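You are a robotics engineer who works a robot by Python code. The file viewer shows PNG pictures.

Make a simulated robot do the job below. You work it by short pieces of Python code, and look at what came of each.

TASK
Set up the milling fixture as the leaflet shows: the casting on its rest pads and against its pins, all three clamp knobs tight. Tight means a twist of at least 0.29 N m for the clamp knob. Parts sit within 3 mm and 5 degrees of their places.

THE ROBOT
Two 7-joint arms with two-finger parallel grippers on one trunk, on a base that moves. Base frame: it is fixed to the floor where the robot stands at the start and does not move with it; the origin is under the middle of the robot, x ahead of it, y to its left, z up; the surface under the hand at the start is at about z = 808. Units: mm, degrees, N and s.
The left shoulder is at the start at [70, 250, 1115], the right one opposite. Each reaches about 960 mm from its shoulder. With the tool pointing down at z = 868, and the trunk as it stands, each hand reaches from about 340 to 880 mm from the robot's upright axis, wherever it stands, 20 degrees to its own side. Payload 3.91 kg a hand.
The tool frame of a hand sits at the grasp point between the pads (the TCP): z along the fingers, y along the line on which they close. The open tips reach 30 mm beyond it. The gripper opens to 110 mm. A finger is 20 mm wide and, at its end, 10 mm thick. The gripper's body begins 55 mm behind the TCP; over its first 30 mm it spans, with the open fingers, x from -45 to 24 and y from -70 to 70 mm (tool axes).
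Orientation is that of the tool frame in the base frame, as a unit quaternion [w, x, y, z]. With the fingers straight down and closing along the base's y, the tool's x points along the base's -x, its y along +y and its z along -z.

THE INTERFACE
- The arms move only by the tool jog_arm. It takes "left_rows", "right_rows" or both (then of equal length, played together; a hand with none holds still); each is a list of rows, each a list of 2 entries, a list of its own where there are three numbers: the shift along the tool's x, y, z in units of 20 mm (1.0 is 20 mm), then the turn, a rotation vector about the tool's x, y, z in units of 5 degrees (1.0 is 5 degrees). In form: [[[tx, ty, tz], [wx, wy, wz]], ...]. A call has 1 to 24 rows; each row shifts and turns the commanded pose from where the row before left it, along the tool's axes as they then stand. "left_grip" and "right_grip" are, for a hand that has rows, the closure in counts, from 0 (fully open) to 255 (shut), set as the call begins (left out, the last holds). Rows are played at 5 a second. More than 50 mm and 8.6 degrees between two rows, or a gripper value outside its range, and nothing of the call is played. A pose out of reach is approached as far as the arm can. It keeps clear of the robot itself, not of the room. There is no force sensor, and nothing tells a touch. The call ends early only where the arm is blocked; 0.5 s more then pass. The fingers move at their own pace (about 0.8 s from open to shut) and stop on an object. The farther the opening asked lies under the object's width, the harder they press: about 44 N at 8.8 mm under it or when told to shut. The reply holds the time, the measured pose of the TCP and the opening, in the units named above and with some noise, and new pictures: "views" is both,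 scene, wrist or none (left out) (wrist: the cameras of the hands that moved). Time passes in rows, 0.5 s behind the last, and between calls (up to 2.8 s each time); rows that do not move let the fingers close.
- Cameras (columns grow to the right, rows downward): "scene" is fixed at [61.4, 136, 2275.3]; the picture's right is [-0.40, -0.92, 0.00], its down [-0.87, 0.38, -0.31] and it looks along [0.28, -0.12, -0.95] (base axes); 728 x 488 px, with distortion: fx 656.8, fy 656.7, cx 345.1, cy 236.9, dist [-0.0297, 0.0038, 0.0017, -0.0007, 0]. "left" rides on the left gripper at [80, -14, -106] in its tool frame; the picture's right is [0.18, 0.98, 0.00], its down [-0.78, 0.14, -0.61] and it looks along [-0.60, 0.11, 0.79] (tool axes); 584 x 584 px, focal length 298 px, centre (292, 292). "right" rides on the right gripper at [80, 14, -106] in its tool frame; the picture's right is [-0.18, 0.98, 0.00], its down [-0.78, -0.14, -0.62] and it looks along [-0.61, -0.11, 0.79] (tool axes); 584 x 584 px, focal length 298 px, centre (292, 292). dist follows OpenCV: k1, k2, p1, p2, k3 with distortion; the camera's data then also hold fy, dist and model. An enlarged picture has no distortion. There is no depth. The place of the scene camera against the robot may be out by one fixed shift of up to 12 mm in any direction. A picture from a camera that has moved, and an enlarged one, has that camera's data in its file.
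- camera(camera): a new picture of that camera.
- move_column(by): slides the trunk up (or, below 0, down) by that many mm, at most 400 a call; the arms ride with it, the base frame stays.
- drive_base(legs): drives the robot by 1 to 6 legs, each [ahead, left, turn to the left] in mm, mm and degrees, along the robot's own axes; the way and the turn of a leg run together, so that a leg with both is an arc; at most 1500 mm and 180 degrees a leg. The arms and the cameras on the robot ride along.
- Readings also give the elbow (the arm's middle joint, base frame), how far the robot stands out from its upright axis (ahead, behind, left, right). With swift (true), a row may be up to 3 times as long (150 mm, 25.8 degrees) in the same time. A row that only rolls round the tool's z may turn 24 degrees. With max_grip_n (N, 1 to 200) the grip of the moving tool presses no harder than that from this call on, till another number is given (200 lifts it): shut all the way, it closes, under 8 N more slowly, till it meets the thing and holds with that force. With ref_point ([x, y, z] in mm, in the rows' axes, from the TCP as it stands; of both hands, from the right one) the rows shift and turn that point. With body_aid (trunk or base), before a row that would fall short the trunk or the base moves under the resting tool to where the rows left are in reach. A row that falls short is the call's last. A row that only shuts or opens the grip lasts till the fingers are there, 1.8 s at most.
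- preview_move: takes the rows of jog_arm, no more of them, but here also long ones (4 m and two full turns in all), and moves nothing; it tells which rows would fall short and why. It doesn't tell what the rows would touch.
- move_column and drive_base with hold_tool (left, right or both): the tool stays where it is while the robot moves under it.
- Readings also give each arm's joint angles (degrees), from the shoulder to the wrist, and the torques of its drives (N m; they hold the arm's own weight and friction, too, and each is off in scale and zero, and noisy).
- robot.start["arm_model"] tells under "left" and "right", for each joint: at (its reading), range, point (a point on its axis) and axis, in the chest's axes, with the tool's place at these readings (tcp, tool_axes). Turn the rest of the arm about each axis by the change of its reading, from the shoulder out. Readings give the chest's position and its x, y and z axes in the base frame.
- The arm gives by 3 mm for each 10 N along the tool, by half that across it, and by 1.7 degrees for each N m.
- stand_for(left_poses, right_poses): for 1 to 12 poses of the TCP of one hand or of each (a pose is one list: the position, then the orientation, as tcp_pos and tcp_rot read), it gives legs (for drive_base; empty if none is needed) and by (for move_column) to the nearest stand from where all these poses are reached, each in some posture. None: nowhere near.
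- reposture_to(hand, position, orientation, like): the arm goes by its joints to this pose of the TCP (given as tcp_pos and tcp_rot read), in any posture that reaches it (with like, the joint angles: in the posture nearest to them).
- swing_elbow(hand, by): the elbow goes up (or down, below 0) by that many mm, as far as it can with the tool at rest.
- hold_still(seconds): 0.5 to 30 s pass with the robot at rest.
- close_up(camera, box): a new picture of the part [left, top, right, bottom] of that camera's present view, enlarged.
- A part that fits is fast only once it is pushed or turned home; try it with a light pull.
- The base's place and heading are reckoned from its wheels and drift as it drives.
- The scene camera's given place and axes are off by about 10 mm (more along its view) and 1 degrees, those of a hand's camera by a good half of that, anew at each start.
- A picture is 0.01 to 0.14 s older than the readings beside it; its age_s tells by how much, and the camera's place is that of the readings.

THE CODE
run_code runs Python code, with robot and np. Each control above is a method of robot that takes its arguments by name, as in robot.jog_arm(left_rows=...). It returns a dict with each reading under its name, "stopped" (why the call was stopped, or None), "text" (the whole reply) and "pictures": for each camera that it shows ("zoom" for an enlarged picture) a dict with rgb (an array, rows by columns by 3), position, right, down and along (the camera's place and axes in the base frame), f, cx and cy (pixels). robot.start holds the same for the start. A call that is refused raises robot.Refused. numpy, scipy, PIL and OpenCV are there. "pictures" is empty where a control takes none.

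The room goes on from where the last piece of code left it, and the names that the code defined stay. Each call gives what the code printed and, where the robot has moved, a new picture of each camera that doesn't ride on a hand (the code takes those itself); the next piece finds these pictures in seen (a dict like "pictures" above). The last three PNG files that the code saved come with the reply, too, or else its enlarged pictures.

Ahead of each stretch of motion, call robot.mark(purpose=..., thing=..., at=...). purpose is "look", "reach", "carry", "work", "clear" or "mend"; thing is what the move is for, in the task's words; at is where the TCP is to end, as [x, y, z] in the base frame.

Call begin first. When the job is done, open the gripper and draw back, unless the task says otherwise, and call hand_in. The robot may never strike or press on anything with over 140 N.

Request:
begin()

```text
The code runs in /workdir/runs/start0.
t: 0.0
left_tcp_pos: [450.2, 217.1, 1176.7]
left_tcp_rot: [-0.001, 0.0, 1.0, 0.0]
left_opening: 110.0
left_joint angles: [106.6, 47.6, -68.2, 113.9, -64.0, 115.2, -105.6]
left_joint torques: [19.36, -2.19, 8.65, -4.37, 0.16, -0.05, 0.03]
left_elbow: [339.8, 532.8, 1204.6]
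right_tcp_pos: [459.6, -198.0, 1170.0]
right_tcp_rot: [-0.001, 0.0, 1.0, 0.0]
right_opening: 109.9
right_joint angles: [104.7, 44.2, -67.3, 112.6, -65.8, 115.2, -104.0]
right_joint torques: [24.7, -0.96, 10.78, -3.19, -0.06, 0.07, -0.11]
right_elbow: [360.8, -518.0, 1195.1]
trunk travel left (down, up): [-550.0, 390.0]
robot x, y, heading: [1.9, 0.8, -0.2]
stands out: [508.0, 290.0, 612.0, 595.0]
chest position: [3.9, -0.0, 1114.6]
chest axes: [[1.0, 0.0, -0.0036], [0.0, 1.0, -0.0001], [0.0036, 0.0001, 1.0]]
at 0 s; pictures: scene
```

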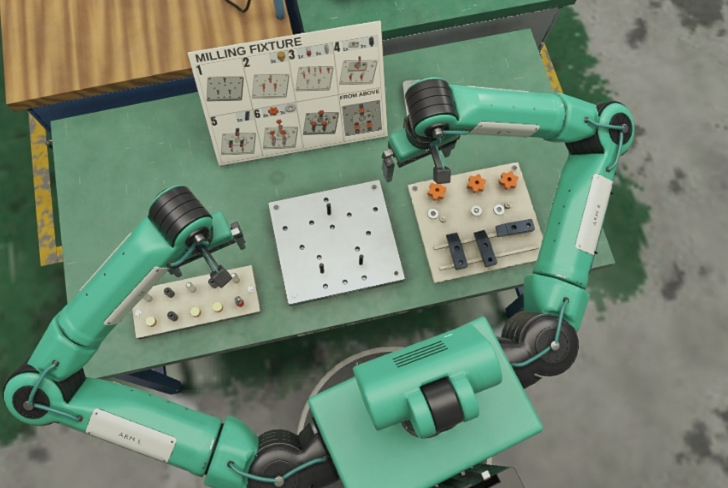

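```python
from PIL import Image
import cv2
print(robot.start.keys())
def sv(p,name):
    Image.fromarray(np.asarray(p['rgb']).astype(np.uint8)).save(name)
r=robot.close_up(camera='scene',box=[185,15,395,170])
print(r['text']); print(r['pictures'].keys()); p=r['pictures']['zoom']; print({k:v for k,v in p.items() if k!='rgb'}, p['rgb'].shape)
sv(p,'a.png')
r=robot.camera(camera='left'); sv(r['pictures']['left'],'b.png')
r=robot.camera(camera='right'); sv(r['pictures']['right'],'c.png')
```

```text
dict_keys(['stopped', 'text', 't', 'left_tcp_pos', 'left_tcp_rot', 'left_opening', 'left_joint angles', 'left_joint torques', 'left_elbow', 'right_tcp_pos', 'right_tcp_rot', 'right_opening', 'right_joint angles', 'right_joint torques', 'right_elbow', 'trunk travel left (down, up)', 'robot x, y, heading', 'stands out', 'chest position', 'chest axes', 'pictures', 'arm_model'])
3.10 times; it has an f, cx and cy of its own
dict_keys(['zoom'])
{'position': array([  61.4,  136. , 2275.3]), 'right': array([-0.4004, -0.9163,  0.    ]), 'down': array([-0.8712,  0.3807, -0.3099]), 'along': array([ 0.284 , -0.1241, -0.9508]), 'f': 2036.6, 'cx': 535.6, 'cy': 692.8, 'age_s': 0.053} (485, 728, 3)
at 0 s; pictures: a.png, b.png, c.png
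```

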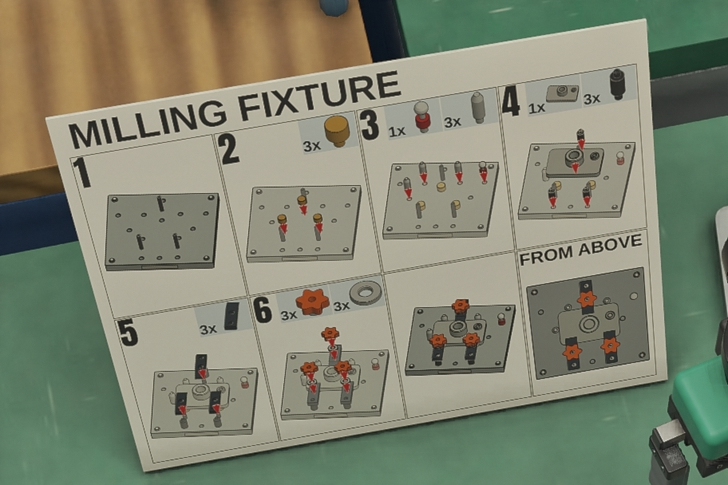

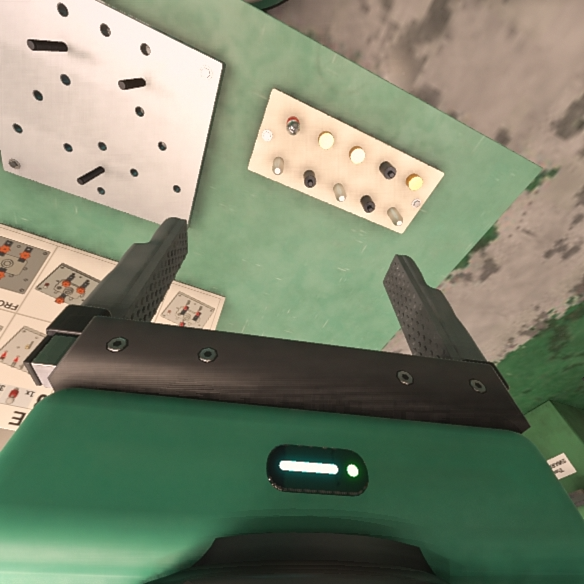

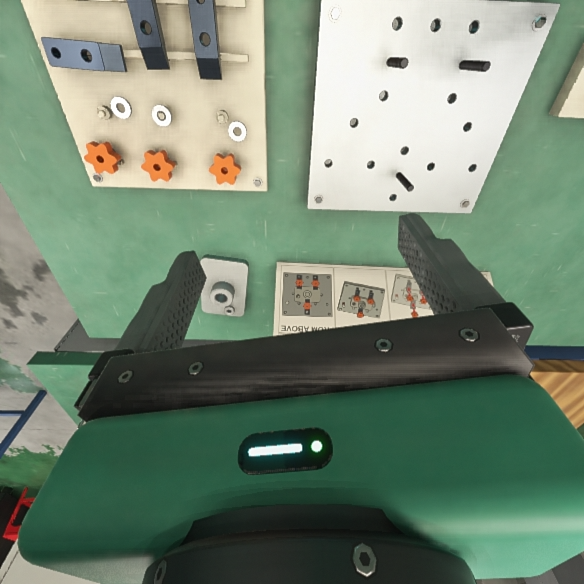

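```python
def zoom(cam,box,name=None):
    r=robot.close_up(camera=cam,box=[int(b) for b in box]); p=r['pictures']['zoom']
    if name: sv(p,name)
    return p
zoom('scene',[190,45,300,120],'a.png')
zoom('scene',[280,30,390,105],'b.png')
zoom('scene',[205,95,315,170],'c.png')
```

```text
at 0 s; pictures: a.png, b.png, c.png
```

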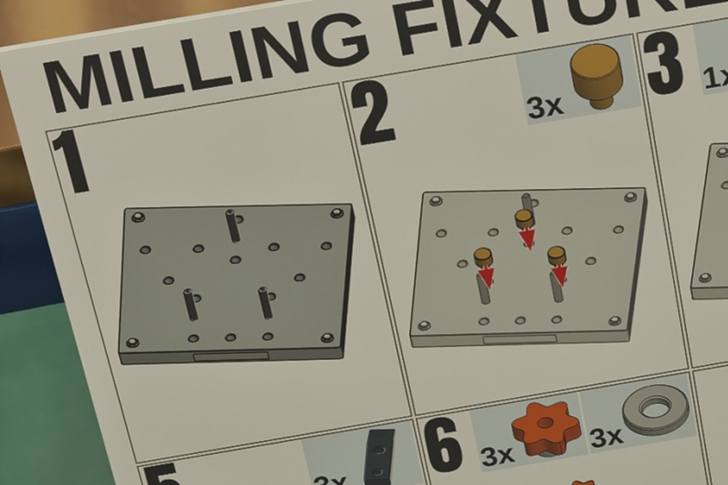

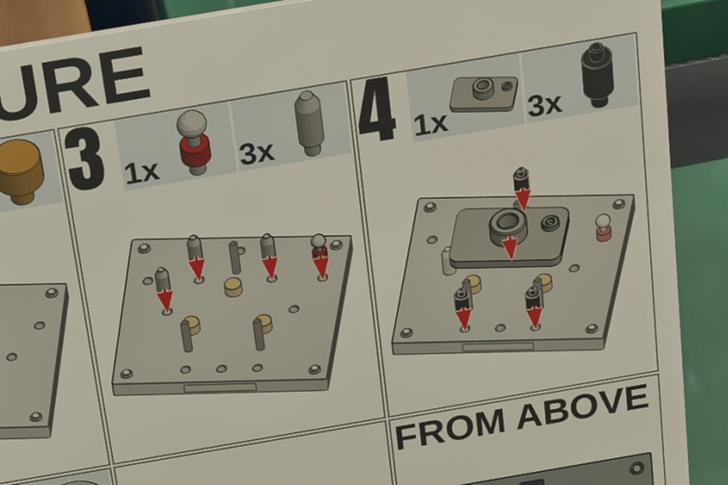

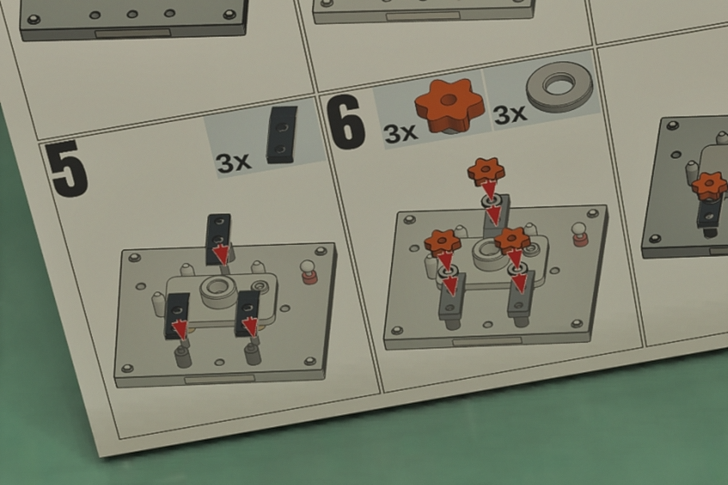

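```python
zoom('scene',[295,80,395,150],'a.png')
zoom('scene',[255,175,415,310],'b.png')
zoom('scene',[400,155,555,290],'c.png')
```

```text
at 0 s; pictures: a.png, b.png, c.png
```

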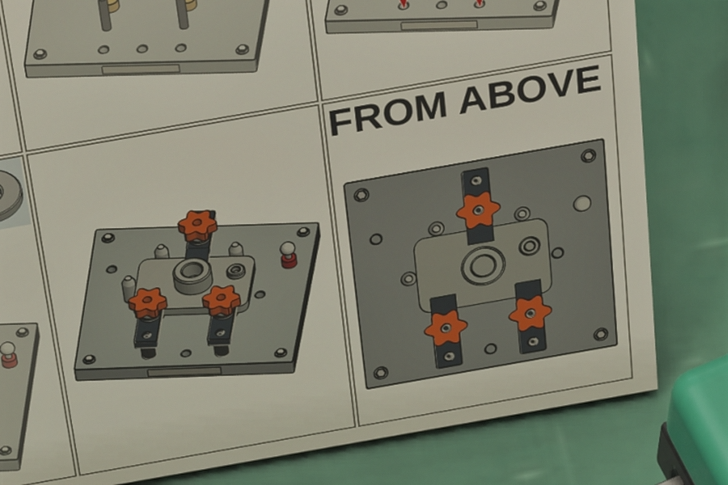

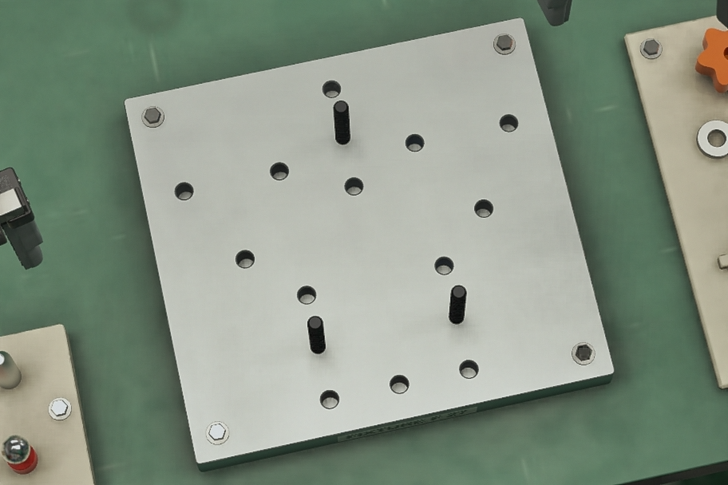

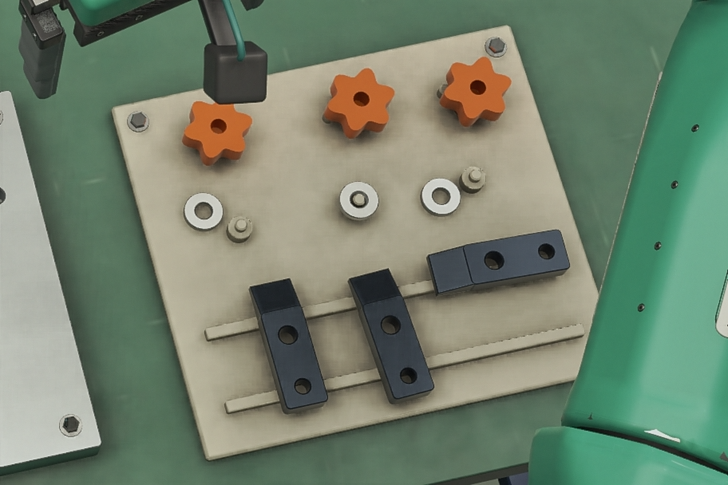

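```python
zoom('scene',[125,255,270,345],'a.png')
zoom('scene',[335,92,390,142],'b.png')
zoom('scene',[332,32,387,92],'c.png')
```

```text
at 0 s; pictures: a.png, b.png, c.png
```

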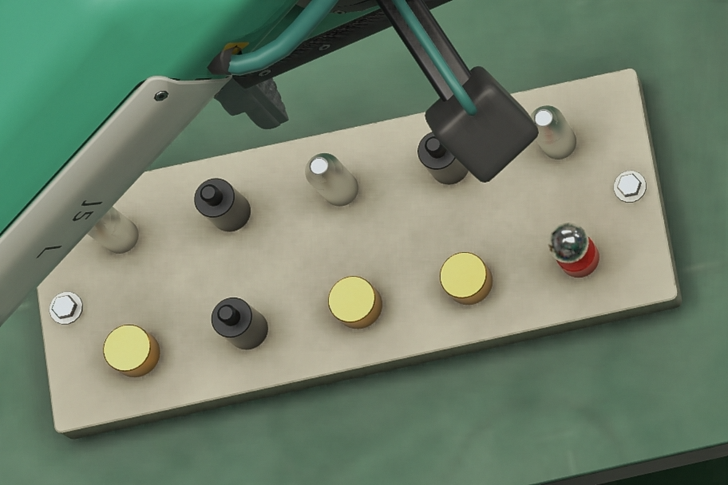

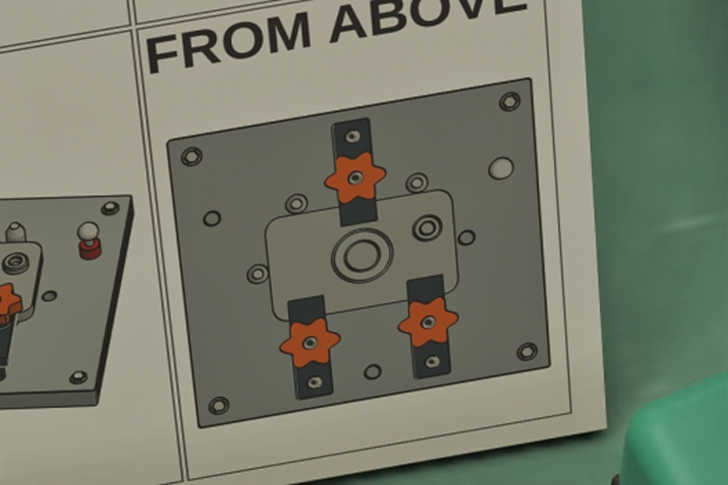

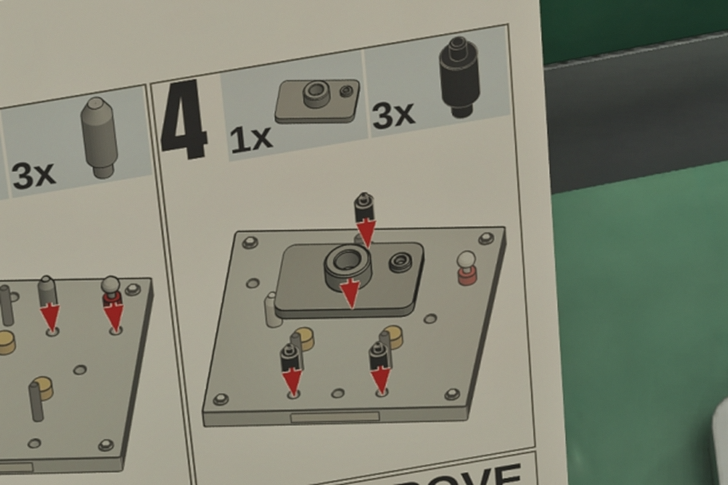

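```python
zoom('left',[240,75,455,245],'a.png')
zoom('right',[20,0,280,200],'b.png')
zoom('right',[170,235,290,335],'c.png')
```

```text
at 0 s; pictures: a.png, b.png, c.png
```

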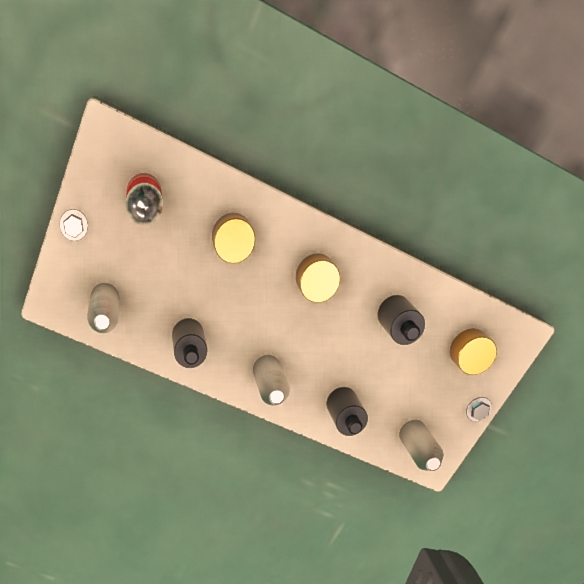

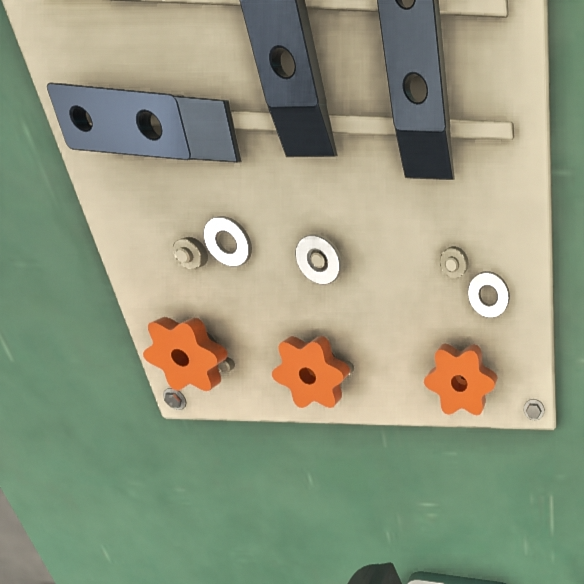

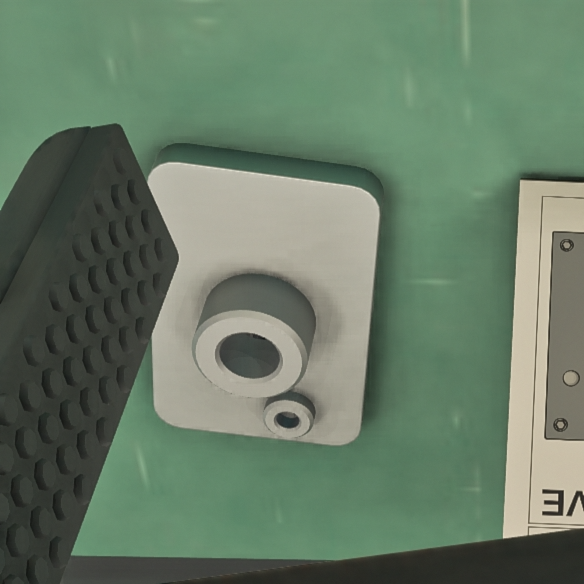

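```python
import time, os
print(robot.start['arm_model'])
print(os.listdir('.'))
print([m for m in dir(robot) if not m.startswith('_')])
for c in ['left','right','scene']:
    p=robot.camera(camera=c)['pictures'][c]; print(c,{k:v for k,v in p.items() if k!='rgb'})
zoom('left',[0,0,235,235],'a.png')
zoom('right',[300,0,560,220],'b.png')
```

```text
{'left': {'at': [106.56, 47.55, -68.23, 113.86, -64.02, 115.16, -105.59], 'range': [[-66.0, 170.0], [-23.0, 147.0], [-147.0, 147.0], [2.0, 144.0], [-164.0, 164.0], [-115.0, 115.0], [-172.0, 172.0]], 'point': [[66.0, 174.3, 0.6], [66.0, 249.9, 0.6], [143.5, 338.5, 24.0], [335.5, 532.5, 89.5], [380.3, 437.7, 148.1], [440.9, 218.4, 255.5], [441.2, 218.4, 200.5]], 'axis': [[0.0, -1.0, -0.0001], [-0.2884, -0.0001, 0.9575], [-0.6463, -0.7379, -0.1947], [0.5299, -0.2503, -0.8103], [-0.2409, 0.8717, -0.4267], [0.9631, 0.2691, 0.0061], [-0.0064, 0.0, 1.0]], 'slides': [False, False, False, False, False, False, False], 'tcp': [442.1, 218.4, 65.5], 'tool_axes': [[-1.0, -0.0004, -0.0064], [-0.0004, 1.0, 0.0], [0.0064, 0.0, -1.0]]}, 'right': {'at': [104.66, 44.23, -67.26, 112.63, -65.76, 115.16, -103.98], 'range': [[-66.0, 170.0], [-23.0, 147.0], [-147.0, 147.0], [2.0, 144.0], [-164.0, 164.0], [-115.0, 115.0], [-172.0, 172.0]], 'point': [[66.0, -174.5, 0.6], [66.0, -250.1, 0.6], [149.1, -333.8, 22.6], [353.5, -515.9, 84.8], [395.8, -419.7, 142.9], [450.2, -198.7, 250.2], [450.5, -198.7, 195.2]], 'axis': [[0.0, -1.0, -0.0001], [0.2566, 0.0001, -0.9665], [0.6926, -0.6975, 0.1838], [-0.4972, -0.277, 0.8222], [0.2159, 0.8784, 0.4265], [-0.9704, 0.2414, -0.0061], [0.0062, 0.0, -1.0]], 'slides': [False, False, False, False, False, False, False], 'tcp': [451.3, -198.7, 60.2], 'tool_axes': [[-1.0, -0.0001, -0.0062], [-0.0001, 1.0, 0.0], [0.0062, 0.0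, -1.0]]}}
['now.json', '.link', '.new', 'a.png', '.mark', 'c.png', '.shown', 'printed.txt', 'pics', 'b.png']
['Refused', 'start']
left {'position': array([ 371.7,  205.1, 1283.1]), 'right': array([-1.782e-01,  9.840e-01,  7.000e-04]), 'down': array([0.7763, 0.1402, 0.6146]), 'along': array([ 0.6048,  0.11  , -0.7887]), 'f': 298.0, 'cx': 292.0, 'cy': 292.0, 'age_s': 0.018}
right {'position': array([ 379.7, -183.9, 1278.8]), 'right': array([ 1.799e-01,  9.837e-01, -2.000e-04]), 'down': array([ 0.7754, -0.1417,  0.6154]), 'along': array([ 0.6053, -0.1109, -0.7883]), 'f': 298.0, 'cx': 292.0, 'cy': 292.0, 'age_s': 0.045}
scene {'position': array([  61.4,  136. , 2275.3]), 'right': array([-0.4004, -0.9163,  0.    ]), 'down': array([-0.8712,  0.3807, -0.3099]), 'along': array([ 0.284 , -0.1241, -0.9508]), 'f': 656.8, 'cx': 345.1, 'cy': 236.9, 'fy': 656.7, 'dist': array([-0.0297,  0.0038,  0.0017, -0.0007,  0.    ]), 'model': 'radial', 'age_s': 0.053}
at 0 s; pictures: a.png, b.png
```

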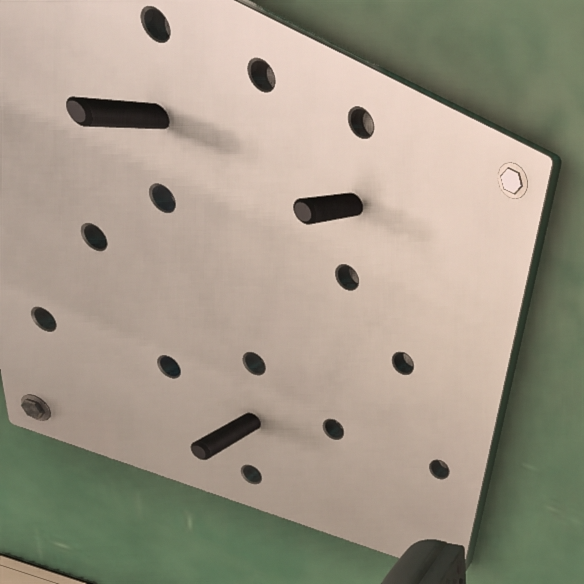

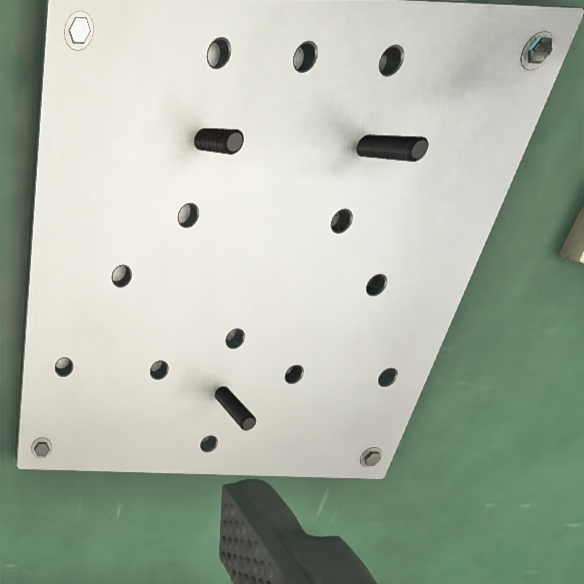

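```python
for i in range(5):
    r=robot.camera(camera='left'); p=r['pictures']['left']
    print(r.keys() if i==0 else '', p['position'],p['along'],p['right'], r.get('left_tcp_pos'), r.get('left_tcp_rot'))
print(r['text'])
print(robot.start['text'])
r=robot.preview_move(left_rows=[[[0,0,1],[0,0,0]]]); print(r)
```

```text
dict_keys(['stopped', 'text', 'taken', 'pictures']) [ 371.7  205.1 1283.1] [ 0.6048  0.11   -0.7887] [-1.782e-01  9.840e-01  7.000e-04] None None
 [ 371.7  205.1 1283.1] [ 0.6048  0.11   -0.7887] [-1.782e-01  9.840e-01  7.000e-04] None None
 [ 371.7  205.1 1283.1] [ 0.6048  0.11   -0.7887] [-1.782e-01  9.840e-01  7.000e-04] None None
 [ 371.7  205.1 1283.1] [ 0.6048  0.11   -0.7887] [-1.782e-01  9.840e-01  7.000e-04] None None
 [ 371.7  205.1 1283.1] [ 0.6048  0.11   -0.7887] [-1.782e-01  9.840e-01  7.000e-04] None None
taken
t: 0.0
left_tcp_pos: [450.2, 217.1, 1176.7]
left_tcp_rot: [-0.001, 0.0, 1.0, 0.0]
left_opening: 110.0
left_joint angles: [106.6, 47.6, -68.2, 113.9, -64.0, 115.2, -105.6]
left_joint torques: [19.36, -2.19, 8.65, -4.37, 0.16, -0.05, 0.03]
left_elbow: [339.8, 532.8, 1204.6]
right_tcp_pos: [459.6, -198.0, 1170.0]
right_tcp_rot: [-0.001, 0.0, 1.0, 0.0]
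right_opening: 109.9
right_joint angles: [104.7, 44.2, -67.3, 112.6, -65.8, 115.2, -104.0]
right_joint torques: [24.7, -0.96, 10.78, -3.19, -0.06, 0.07, -0.11]
right_elbow: [360.8, -518.0, 1195.1]
trunk travel left (down, up): [-550.0, 390.0]
robot x, y, heading: [1.9, 0.8, -0.2]
stands out: [508.0, 290.0, 612.0, 595.0]
chest position: [3.9, -0.0, 1114.6]
chest axes: [[1.0, 0.0, -0.0036], [0.0, 1.0, -0.0001], [0.0036, 0.0001, 1.0]]
{'stopped': None, 'text': 'every row is in reach', 'every row is in reach': '', 'pictures': {}}
at 0 s; pictures: scene
```

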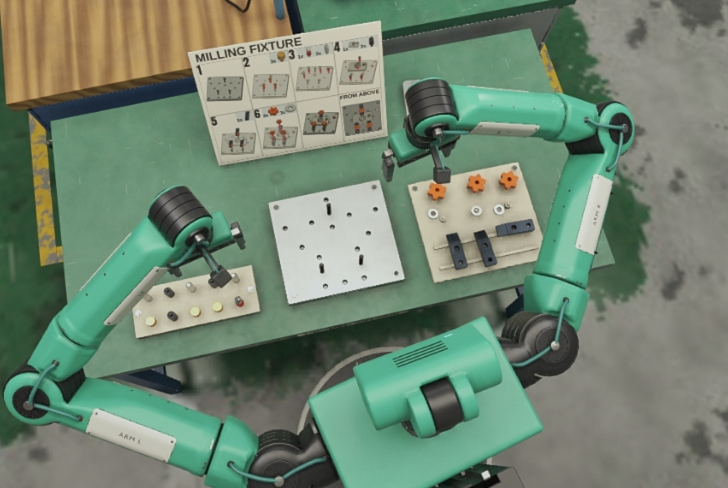

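```python
from scipy.spatial.transform import Rotation as Rot
from scipy.optimize import least_squares
np.set_printoptions(precision=2,suppress=True,linewidth=160)
def camR(p):
    M=np.array([p['right'],p['down'],p['along']],float).T
    U,S,Vt=np.linalg.svd(M); return U@Vt
CORR={'left':np.zeros(6),'right':np.zeros(6),'scene':np.zeros(6)}
def campose(p,corr=None):
    c=CORR[p['cam']] if corr is None else corr
    R=camR(p); return np.array(p['position'],float)+R@c[:3], R@Rot.from_rotvec(np.radians(c[3:])).as_matrix()
def proj(p,X,corr=None):
    o,R=campose(p,corr); q=(np.asarray(X,float)-o)@R
    return np.stack([p['f']*q[...,0]/q[...,2]+p['cx'],p['f']*q[...,1]/q[...,2]+p['cy']],-1)
def ray(p,uv,corr=None):
    o,R=campose(p,corr); uv=np.asarray(uv,float)
    d=np.stack([(uv[...,0]-p['cx'])/p['f'],(uv[...,1]-p['cy'])/p['f'],np.ones(uv.shape[:-1])],-1)@R.T
    return o,d/np.linalg.norm(d,axis=-1,keepdims=True)
def onz(p,uv,z,corr=None):
    o,d=ray(p,uv,corr); return o+d*((z-o[2])/d[...,2])[...,None]
def tri(obs):
    A=np.zeros((3,3));b=np.zeros(3)
    for p,uv in obs:
        o,d=ray(p,uv); M=np.eye(3)-np.outer(d,d); A+=M;b+=M@o
    X=np.linalg.solve(A,b)
    return X,[round(float(np.linalg.norm(np.cross(ray(p,uv)[1],X-ray(p,uv)[0]))),2) for p,uv in obs]
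def zoom(cam,box,name=None):
    r=robot.close_up(camera=cam,box=[int(round(b)) for b in box]); p=r['pictures']['zoom']; p['cam']=cam
    if name: sv(p,name)
    return p
def shot(cam,name=None):
    p=robot.camera(camera=cam)['pictures'][cam]; p['cam']=cam
    if name: sv(p,name)
    return p
S0=zoom('scene',[255,175,415,310]); L0=zoom('left',[0,0,235,235]); R0=zoom('right',[300,0,560,220])
hs={'heelF':(331,89),'farL':(184,191),'pinL':(279,171),'pinR':(414,143),'ball':(509,123),'padF':(354,186),'sideL':(245,259),'sideR':(484,208),'padL':(306,294),'padR':(444,265),'heelL':(329,399),'nearM':(399,384),'heelR':(469,369)}
hl={'heelF':(251,474),'farL':(439,469),'pinL':(333,429),'pinR':(169,366),'ball':(43,319),'padF':(254,363),'sideL':(402,363),'sideR':(93,236),'padL':(347,277),'padR':(162,197),'heelL':(361,122),'nearM':(261,74),'heelR':(155,23)}
hr={'heelF':(208,443),'farL':(388,377),'pinL':(294,374),'pinR':(159,369),'ball':(64,367),'padF':(234,338),'sideL':(376,284),'sideR':(121,276),'padL':(341,220),'padR':(188,215),'heelL':(391,59),'nearM':(305,56),'heelR':(218,52)}
from scipy.ndimage import map_coordinates
def gray(p): return np.asarray(p['rgb']).astype(float).mean(2)
def holefit(p,uv,rmax=22,rmin=3):
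    # outer edge of a darker hole in a bright plate
    g=cv2.GaussianBlur(gray(p),(0,0),0.7); c=np.array(uv,float)
    for it in range(2):
        pts=[]
        for a in np.linspace(0,2*np.pi,72,endpoint=False):
            d=np.array([np.cos(a),np.sin(a)]); rs=np.arange(rmin,rmax,0.25)
            v=map_coordinates(g,[c[1]+rs*d[1],c[0]+rs*d[0]],order=1,mode='nearest')
            bg=np.median(v[-12:]); 
            k=np.where(v<bg*0.8)[0]
            if len(k)==0 or k[-1]>=len(rs)-8: continue
            k=k[-1]; lo=max(k-6,1); hi=min(k+6,len(rs)-2)
            gr=np.gradient(v)[lo:hi]; gr=np.clip(gr,0,None)**2
            rr=(rs[lo:hi]*gr).sum()/gr.sum()
            pts.append(c+rr*d)
        pts=np.array(pts,np.float32)
        for j in range(3):
            e=cv2.fitEllipse(pts); th=np.radians(e[2]); q=(pts-e[0])@np.array([[np.cos(th),-np.sin(th)],[np.sin(th),np.cos(th)]])
            res=(np.hypot(q[:,0]/e[1][0]*2,q[:,1]/e[1][1]*2)-1)*np.mean(e[1])/2
            keep=np.abs(res)<max(0.3,2*res.std()); pts=pts[keep]
        c=np.array(e[0])
    return c,np.array(e[1]),res.std(),pts
OBS=[]
for k in hs:
    o=[]
    for p,h,rm in((S0,hs,16),(L0,hl,24),(R0,hr,22)):
        c,ax,sd,pts=holefit(p,h[k],rm); o.append((p,c)); OBS.append((k,p,c))
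    print(k,*tri(o), o[0][1],o[1][1],o[2][1], ax, round(sd,2))
```

```text
heelF [586.74 -55.41 818.25] [13.98, 5.19, 9.91] [331.2   88.89] [250.9  474.02] [208.45 443.36] [14.92 18.7 ] 0.06
farL [562.33  60.62 815.96] [12.31, 4.96, 9.01] [183.65 191.  ] [438.85 468.93] [387.4  376.88] [15.13 22.41] 0.07
pinL [548.48  -1.26 818.42] [12.94, 4.49, 9.38] [279.   171.05] [332.95 428.83] [293.68 373.85] [15.81 21.37] 0.11
pinR [528.79 -88.98 822.1 ] [13.74, 4.08, 9.85] [414.31 142.64] [168.51 366.36] [158.68 369.52] [17.27 20.29] 0.08
ball [ 515.08 -149.81  824.82] [14.18, 4.1, 10.16] [508.38 122.9 ] [ 43.2  318.81] [ 63.39 366.33] [18.17 19.9 ] 0.07
padF [518.23 -40.92 821.  ] [13.06, 3.88, 9.49] [353.51 186.18] [253.62 363.18] [234.69 338.13] [17.31 21.93] 0.07
sideL [502.66  42.74 819.03] [11.94, 3.72, 8.81] [244.65 258.96] [402.5  362.73] [376.08 284.54] [17.1  25.07] 0.07
sideR [ 468.92 -110.19  825.43] [13.01, 3.67, 9.57] [483.32 208.32] [ 93.58 236.58] [121.03 275.47] [19.87 23.13] 0.08
padL [463.91  16.43 821.44] [11.68, 3.02, 8.82] [306.24 294.91] [346.63 276.9 ] [341.18 220.61] [18.83 26.94] 0.1
padR [444.81 -71.07 824.96] [12.23, 3.29, 9.22] [443.66 265.54] [161.89 197.72] [187.62 214.83] [20.44 25.76] 0.1
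heelL [395.38  30.82 823.49] [10.44, 2.32, 8.34] [329.21 399.3 ] [360.65 122.19] [391.    60.02] [21.86 34.18] 0.09
nearM [386.05 -12.96 825.09] [10.64, 2.73, 8.5] [398.95 384.18] [261.06  74.6 ] [304.85  56.33] [22.76 33.43] 0.1
heelR [376.76 -56.54 826.82] [10.78, 3.33, 8.59] [468.46 369.09] [155.07  23.92] [218.28  52.62] [23.4  32.86] 0.1
at 0 s; pictures: 029_zoom.png, 030_zoom.png, 031_zoom.png
```

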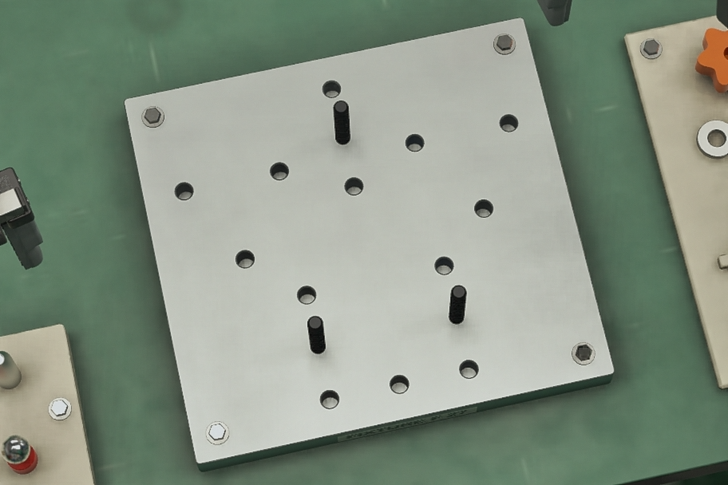

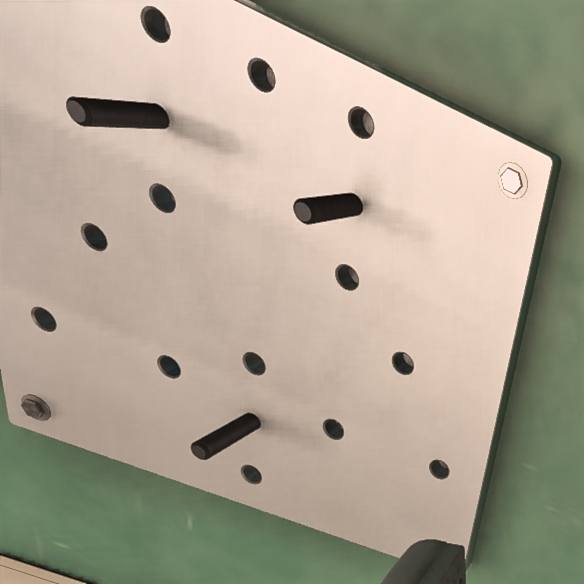

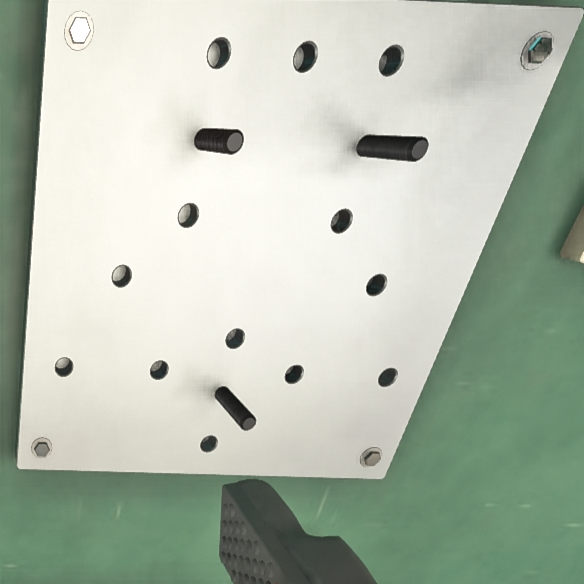

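```python
FL1=zoom('left',[60,190,220,350],'a.png'); FL2=zoom('left',[360,235,520,395],'b.png')
FS=zoom('scene',[195,205,265,295],'c.png')
def toolpts(hand,pts):
    pos=np.array(robot.start[hand+'_tcp_pos']); q=robot.start[hand+'_tcp_rot']; R=Rot.from_quat([q[1],q[2],q[3],q[0]]).as_matrix()
    return pos+np.array(pts,float)@R.T
print(proj(FL1,toolpts('left',[[10,-55,30],[-10,-55,30],[10,-65,30],[10,-55,0],[-10,-55,0]])))
print(proj(FL2,toolpts('left',[[10,55,30],[-10,55,30],[10,65,30],[10,55,0],[-10,55,0]])))
```

```text
[[435.11  95.33]
 [442.25 224.63]
 [357.18  82.55]
 [354.54 207.78]
 [370.31 349.82]]
[[124.99  59.84]
 [ 75.12 170.58]
 [190.36  70.56]
 [191.5  184.95]
 [127.93 303.28]]
at 0 s; pictures: a.png, b.png, c.png
```

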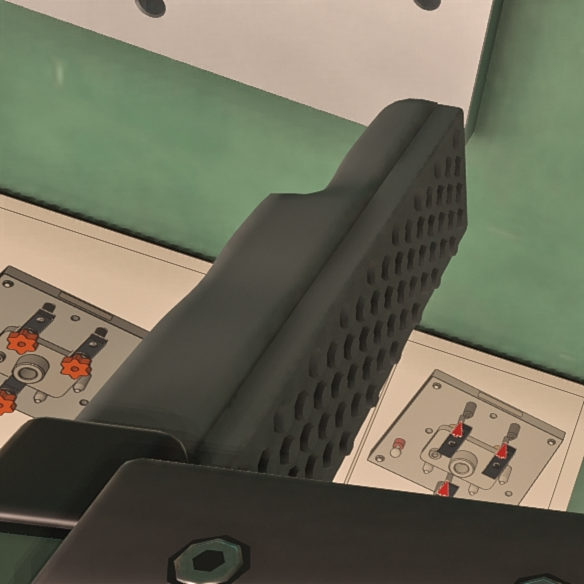

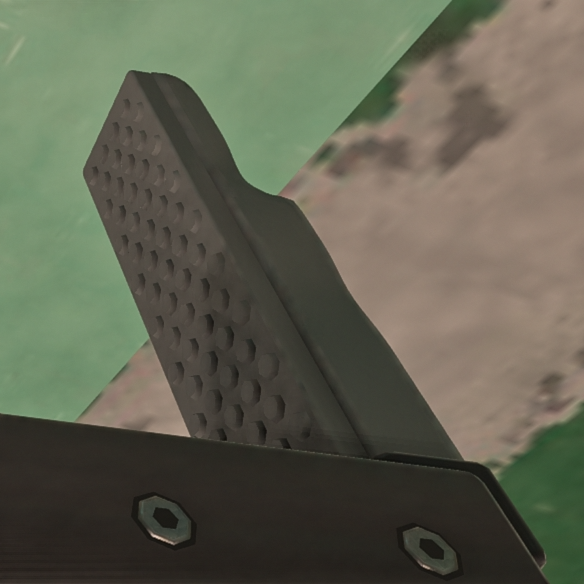

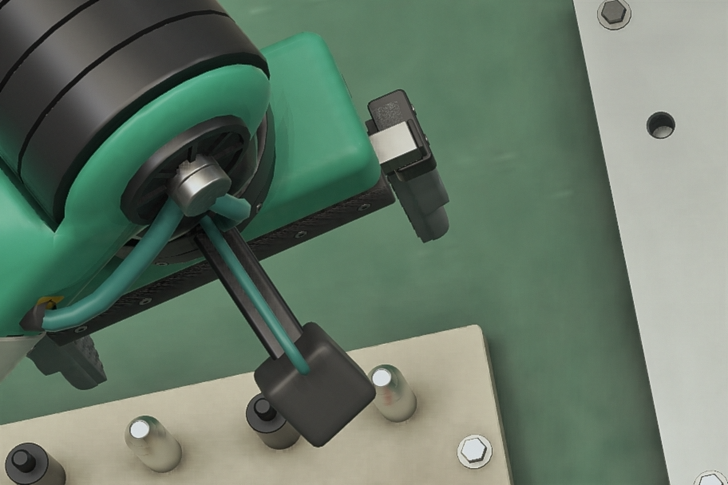

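```python
FL1=zoom('left',[150,200,210,260]); FL2=zoom('left',[365,235,425,295])
FR1=zoom('right',[160,235,220,295]); FR2=zoom('right',[380,200,440,260])
def grid(ps,name,cols=2):
    ims=[np.asarray(p['rgb'] if isinstance(p,dict) else p).astype(np.uint8) for p in ps]
    h=max(i.shape[0] for i in ims); w=max(i.shape[1] for i in ims)
    rows=(len(ims)+cols-1)//cols; G=np.zeros((rows*h,cols*w,3),np.uint8)
    for k,i in enumerate(ims): G[(k//cols)*h:(k//cols)*h+i.shape[0],(k%cols)*w:(k%cols)*w+i.shape[1]]=i
    Image.fromarray(G).save(name)
grid([FL1,FL2,FR1,FR2],'a.png')
for p in (FL1,FL2,FR1,FR2): print(p['f'],p['cx'],p['cy'],p['rgb'].shape)
SL=zoom('scene',[125,255,270,345]); LL=zoom('left',[240,75,455,245])
SR=zoom('scene',[400,155,555,290]); RR=zoom('right',[20,0,280,200])
```

```text
2900.2 1382.1 895.5 (584, 584, 3)
2900.2 -710.5 554.8 (584, 584, 3)
2900.2 1284.8 554.8 (584, 584, 3)
2900.2 -856.5 895.5 (584, 584, 3)
at 0 s; pictures: a.png
```

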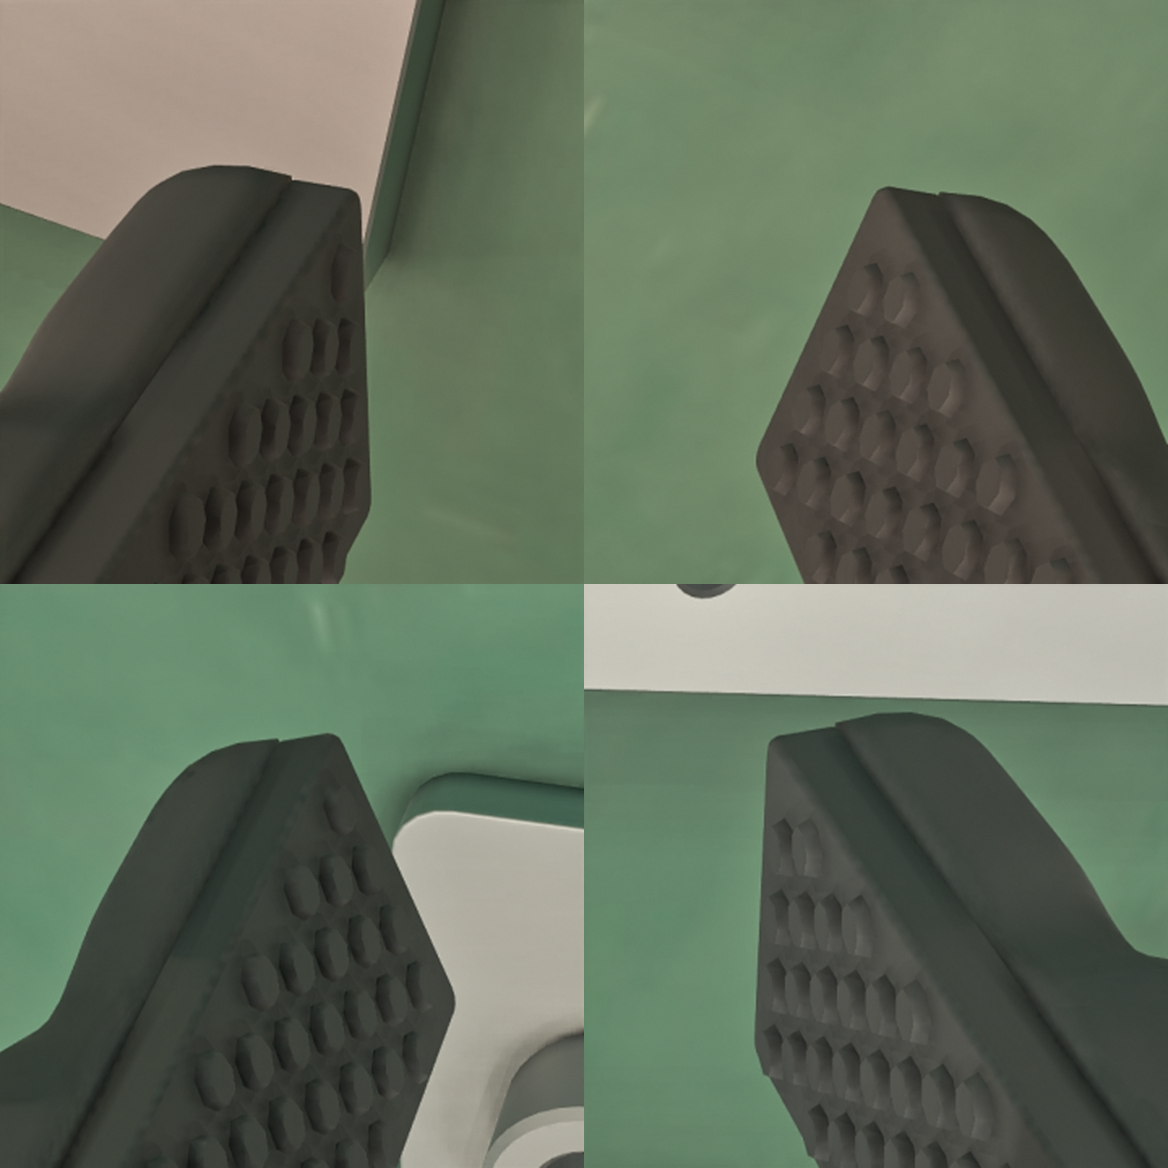

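```python
def q2R(q): return Rot.from_quat([q[1],q[2],q[3],q[0]]).as_matrix()
def R2q(R):
    q=Rot.from_matrix(R).as_quat(); return [float(q[3]),float(q[0]),float(q[1]),float(q[2])]
MP={'left':np.array([80,-14,-106.]),'right':np.array([80,14,-106.])}
for h,p in (('left',L0),('right',R0)):
    Rt=q2R(robot.start[h+'_tcp_rot']); print(h,np.round(Rt.T@camR(p),4).T.tolist(), Rt.T@(p['position']-robot.start[h+'_tcp_pos']))
    print(robot.start[h+'_tcp_rot'],robot.start[h+'_tcp_pos'])
def mark_img(p,pts,name=None,col=(255,0,0),r=3):
    im=np.ascontiguousarray(np.asarray(p['rgb'] if isinstance(p,dict) else p).astype(np.uint8)).copy()
    for u in np.asarray(pts).reshape(-1,2):
        if np.all(np.abs(u)<5000): cv2.circle(im,(int(round((u[0]-.5)*16)),int(round((u[1]-.5)*16))),int(r*16),col,1 if r>1 else -1,cv2.LINE_AA,4)
    if name: Image.fromarray(im).save(name)
    return im
def blob(p,uv,tol=25,rad=40):
    im=cv2.GaussianBlur(np.asarray(p['rgb']).astype(np.float32),(0,0),0.8)
    u,v=int(uv[0]),int(uv[1]); c=np.median(im[v-1:v+2,u-1:u+2].reshape(-1,3),0)
    m=(np.abs(im-c).max(2)<tol); yy,xx=np.mgrid[:m.shape[0],:m.shape[1]]; m&=(np.hypot(xx-u,yy-v)<rad)
    n,lab=cv2.connectedComponents(m.astype(np.uint8)); m=(lab==lab[v,u]).astype(np.uint8)
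    cn=max(cv2.findContours(m,cv2.RETR_EXTERNAL,cv2.CHAIN_APPROX_NONE)[0],key=len); e=cv2.fitEllipse(cn)
    return np.array(e[0])+.5,np.array(e[1])+1
T={}
for k,a,b in (('pad1',(463,275),(234,241)),('pad2',(351,299),(318,280)),('pad3',(127,349),(474,353)),('pin1',(543,117),(102,321)),('pin2',(320,165),(276,397))):
    ca,xa=blob(SL,a,30); cb,xb=blob(LL,b,30); T[k]=(ca,cb); print(k,ca,xa,cb,xb)
```

```text
left [[0.1782, 0.984, -0.0003], [-0.775, 0.1402, -0.6162], [-0.6063, 0.11, 0.7876]] [  78.71  -12.   -106.24]
[-0.001, 0.0, 1.0, 0.0] [450.2, 217.1, 1176.7]
right [[-0.1799, 0.9837, -0.0001], [-0.7742, -0.1417, -0.6169], [-0.6069, -0.1109, 0.787]] [  80.12   14.1  -108.64]
[-0.001, 0.0, 1.0, 0.0] [459.6, -198.0, 1170.0]
pad1 [463.04 274.84] [42.47 45.21] [234.73 241.25] [38.37 43.19]
pad2 [351.49 299.03] [42.6  45.63] [320.26 281.72] [36.09 41.72]
pad3 [126.75 347.77] [42.48 46.36] [477.45 356.07] [31.63 40.89]
pin1 [543.41 118.15] [14.15 15.62] [102.24 322.09] [13.12 13.87]
pin2 [319.13 166.05] [14.02 16.01] [276.85 397.  ] [11.87 12.7 ]
at 0 s; pictures: none, as the robot has not moved
```

```python
def edgefit(p,uv,r0,r1,sig=0.8,angs=None):
    im=cv2.GaussianBlur(np.asarray(p['rgb']).astype(np.float32),(0,0),sig); c=np.array(uv,float)-.5
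    for it in range(2):
        pts=[]
        for a in (np.linspace(0,2*np.pi,72,endpoint=False) if angs is None else np.radians(angs)):
            d=np.array([np.cos(a),np.sin(a)]); rs=np.arange(r0,r1,0.25)
            v=np.stack([map_coordinates(im[...,j],[c[1]+rs*d[1],c[0]+rs*d[0]],order=1,mode='nearest') for j in range(3)],1)
            g=np.linalg.norm(np.gradient(v,axis=0),axis=1); k=g.argmax(); lo=max(k-4,0);hi=min(k+5,len(rs)); w=g[lo:hi]**2
            pts.append(c+d*(rs[lo:hi]*w).sum()/w.sum())
        pts=np.array(pts,np.float32)
        for j in range(5):
            e=cv2.fitEllipse(pts); th=np.radians(e[2]); q=(pts-e[0])@np.array([[np.cos(th),-np.sin(th)],[np.sin(th),np.cos(th)]])
            res=(np.hypot(q[:,0]/e[1][0]*2,q[:,1]/e[1][1]*2)-1)*np.mean(e[1])/2
            pts=pts[np.abs(res)<max(0.3,1.8*res.std())]
        c=np.array(e[0])
    return c+.5,np.array(e[1]),round(float(res.std()),2),pts+.5
OBS=[(k,p,c+.5) for k,p,c in OBS]
HOLES=list(hs)
feat={'pad1':[(SL,(463,275),17,27),(LL,(234,241),16,26)],'pad2':[(SL,(351,299),17,27),(LL,(318,280),16,26)],'pad3':[(SL,(127,349),17,27),(LL,(474,353),16,26)],
'pin1':[(SL,(543,118),4,11),(LL,(102,322),4,10)],'pin2':[(SL,(319,166),4,11),(LL,(277,397),4,10)],
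'w1':[(SR,(203,211),15,23),(RR,(488,295),16,27)],'w2':[(SR,(358,200),15,23),(RR,(318,259),16,29)],'w3':[(SR,(440,196),15,23),(RR,(227,241),16,30)],
'k1':[(SR,(218,126),5,11),(RR,(459,383),5,12)],'k2':[(SR,(361,99),5,11),(RR,(307,376),5,12)],'k3':[(SR,(478,87),5,11),(RR,(180,358),5,12)]}
for k,l in feat.items():
    for p,uv,a,b in l:
        c,ax,sd,pts=edgefit(p,uv,a,b); print(k,p['cam'],c,ax,sd); OBS.append((k,p,c))
MR={}
for h,s in (('left',1),('right',-1)):
    M=np.array([[s*0.179,0.9838,0],[-0.7746,s*0.141,-0.6165],[-0.6066,s*0.1104,0.7873]]).T; U,S_,Vt=np.linalg.svd(M); MR[h]=U@Vt
def toolframe(p):
    R=camR(p)@MR[p['cam']].T; return np.array(p['position'])-R@MP[p['cam']],R
FOBS=[(FL1,(1,-1),(359,190)),(FL1,(-1,-1),(372,512)),(FL2,(1,1),(296,185)),(FL2,(-1,1),(170,463)),(FR1,(1,-1),(340,147)),(FR1,(-1,-1),(457,418)),(FR2,(1,1),(185,154)),(FR2,(-1,1),(170,468))]
def BA0():
    names=sorted({k for k,_,_ in OBS}); X0={k:tri([(p,c) for kk,p,c in OBS if kk==k])[0] for k in names}
    def unpack(x):
        C={'left':x[0:6],'right':x[6:12],'scene':x[12:18]}; w,zp=x[18:20]; P={k:x[20+3*i:23+3*i] for i,k in enumerate(names)}; return C,w,zp,P
    def f(x):
        C,w,zp,P=unpack(x); r=[]
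        for k,p,c in OBS: r+=list((proj(p,P[k],C[p['cam']])-c)/(0.25 if k in HOLES else 0.6))
        for p,s,c in FOBS:
            o,R=toolframe(p); r+=list((proj(p,o+R@[s[0]*w,s[1]*55,30],C[p['cam']])-c)/5)
        for k in HOLES: r.append((P[k][2]-zp)/0.05)
        r+=[(P['pad1'][2]-P['pad2'][2])/.1,(P['pad1'][2]-P['pad3'][2])/.1]
        for h in('left','right'): r+=list(C[h][:3]/4)+list(C[h][3:]/0.5)
        r+=list(C['scene'][:3]/12)+list(C['scene'][3:]/1)
        r.append((w-9.7)/.3)
        return np.array(r)
    x0=np.r_[np.zeros(18),9.7,822,np.concatenate([X0[k] for k in names])]
    s=least_squares(f,x0); print('cost',s.cost,len(s.fun)); return unpack(s.x),s
(C,w,zp,P),s=BA0(); print(C,w,zp); 
for k in P: print(k,P[k])
CORR.update(C)
print(np.sqrt(np.diag(np.linalg.inv(s.jac.T@s.jac)))[:26])
print(s.fun[2*len(OBS):2*len(OBS)+16])
```

```text
pad1 scene [463.24 275.15] [42.84 45.7 ] 0.08
pad1 left [234.71 240.91] [38.98 43.55] 0.11
pad2 scene [351.63 299.25] [42.87 46.06] 0.1
pad2 left [320.18 281.44] [36.94 42.41] 0.09
pad3 scene [126.92 347.93] [42.69 46.85] 0.1
pad3 left [472.88 351.34] [45.12 46.08] 0.26
pin1 scene [543.64 118.2 ] [14.92 17.48] 0.13
pin1 left [101.8  321.99] [14.28 15.17] 0.12
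pin2 scene [319.38 165.88] [15.2  17.41] 0.1
pin2 left [276.57 396.82] [12.37 14.46] 0.13
w1 scene [203.75 211.03] [35.31 37.96] 0.09
w1 right [488.26 295.24] [38.86 45.23] 0.11
w2 scene [359.13 199.76] [35.12 38.23] 0.12
w2 right [317.56 260.02] [38.79 51.42] 0.12
w3 scene [441.23 196.22] [35.04 38.34] 0.08
w3 right [226.06 241.89] [37.85 53.77] 0.14
k1 scene [218.55 126.37] [14.67 15.7 ] 0.09
k1 right [459.25 383.5 ] [15.23 17.48] 0.09
k2 scene [361.43  99.08] [14.38 15.76] 0.08
k2 right [307.47 375.99] [14.24 18.84] 0.09
k3 scene [478.03  87.48] [14.31 15.9 ] 0.07
k3 right [180.08 357.72] [13.63 20.41] 0.12
cost 24.01998295872435 172
{'left': array([-1.12,  1.11, -3.41,  0.07,  0.19,  0.05]), 'right': array([-1.59,  1.55, -6.94, -0.73, -0.03,  0.17]), 'scene': array([-7.21,  4.57, -0.9 , -0.24,  0.76,  1.14])} 9.63147057012298 820.9669789279129
ball [ 511.71 -154.49  820.97]
farL [557.93  57.39 820.96]
heelF [582.32 -58.88 820.97]
heelL [391.85  29.03 820.97]
heelR [372.55 -59.29 820.97]
k1 [ 490.1  -305.76  835.18]
k2 [ 467.92 -400.91  834.3 ]
k3 [ 442.62 -474.91  834.97]
nearM [382.21 -15.12 820.97]
pad1 [450.26 269.06 825.01]
pad2 [461.08 318.49 825.02]
pad3 [481.9  416.05 825.  ]
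padF [514.62 -44.09 820.97]
padL [460.52  13.99 820.97]
padR [441.22 -74.33 820.97]
pin1 [492.78 207.51 857.97]
pin2 [513.44 305.35 860.49]
pinL [544.47  -4.36 820.97]
pinR [525.21 -92.67 820.97]
sideL [499.08  40.08 820.96]
sideR [ 465.42 -114.17  820.97]
w1 [ 447.82 -276.7   811.08]
w2 [ 409.22 -370.3   821.21]
w3 [ 390.9  -424.48  811.33]
[0.29 0.34 0.37 0.11 0.09 0.07 0.38 0.38 0.38 0.12 0.11 0.08 3.87 4.48 2.14 0.18 0.15 0.09 0.1  1.34 0.93 0.56 1.35 0.98 0.34 1.35]
[ 0.21  0.44 -0.1   0.37 -0.06 -0.24 -0.11 -0.64 -0.78 -0.14  0.16 -0.17  0.14  0.01  0.42  0.32]
at 0 s; pictures: none, as the robot has not moved
```

```python
A1=zoom('left',[255,100,345,190]); A2=zoom('left',[345,140,440,235])
A3=zoom('scene',[200,270,262,320]); A4=zoom('scene',[135,282,205,335])
grid([A1,A2],'a.png'); sv(A3,'b.png'); sv(A4,'c.png')
```

```text
at 0 s; pictures: a.png, b.png, c.png
```

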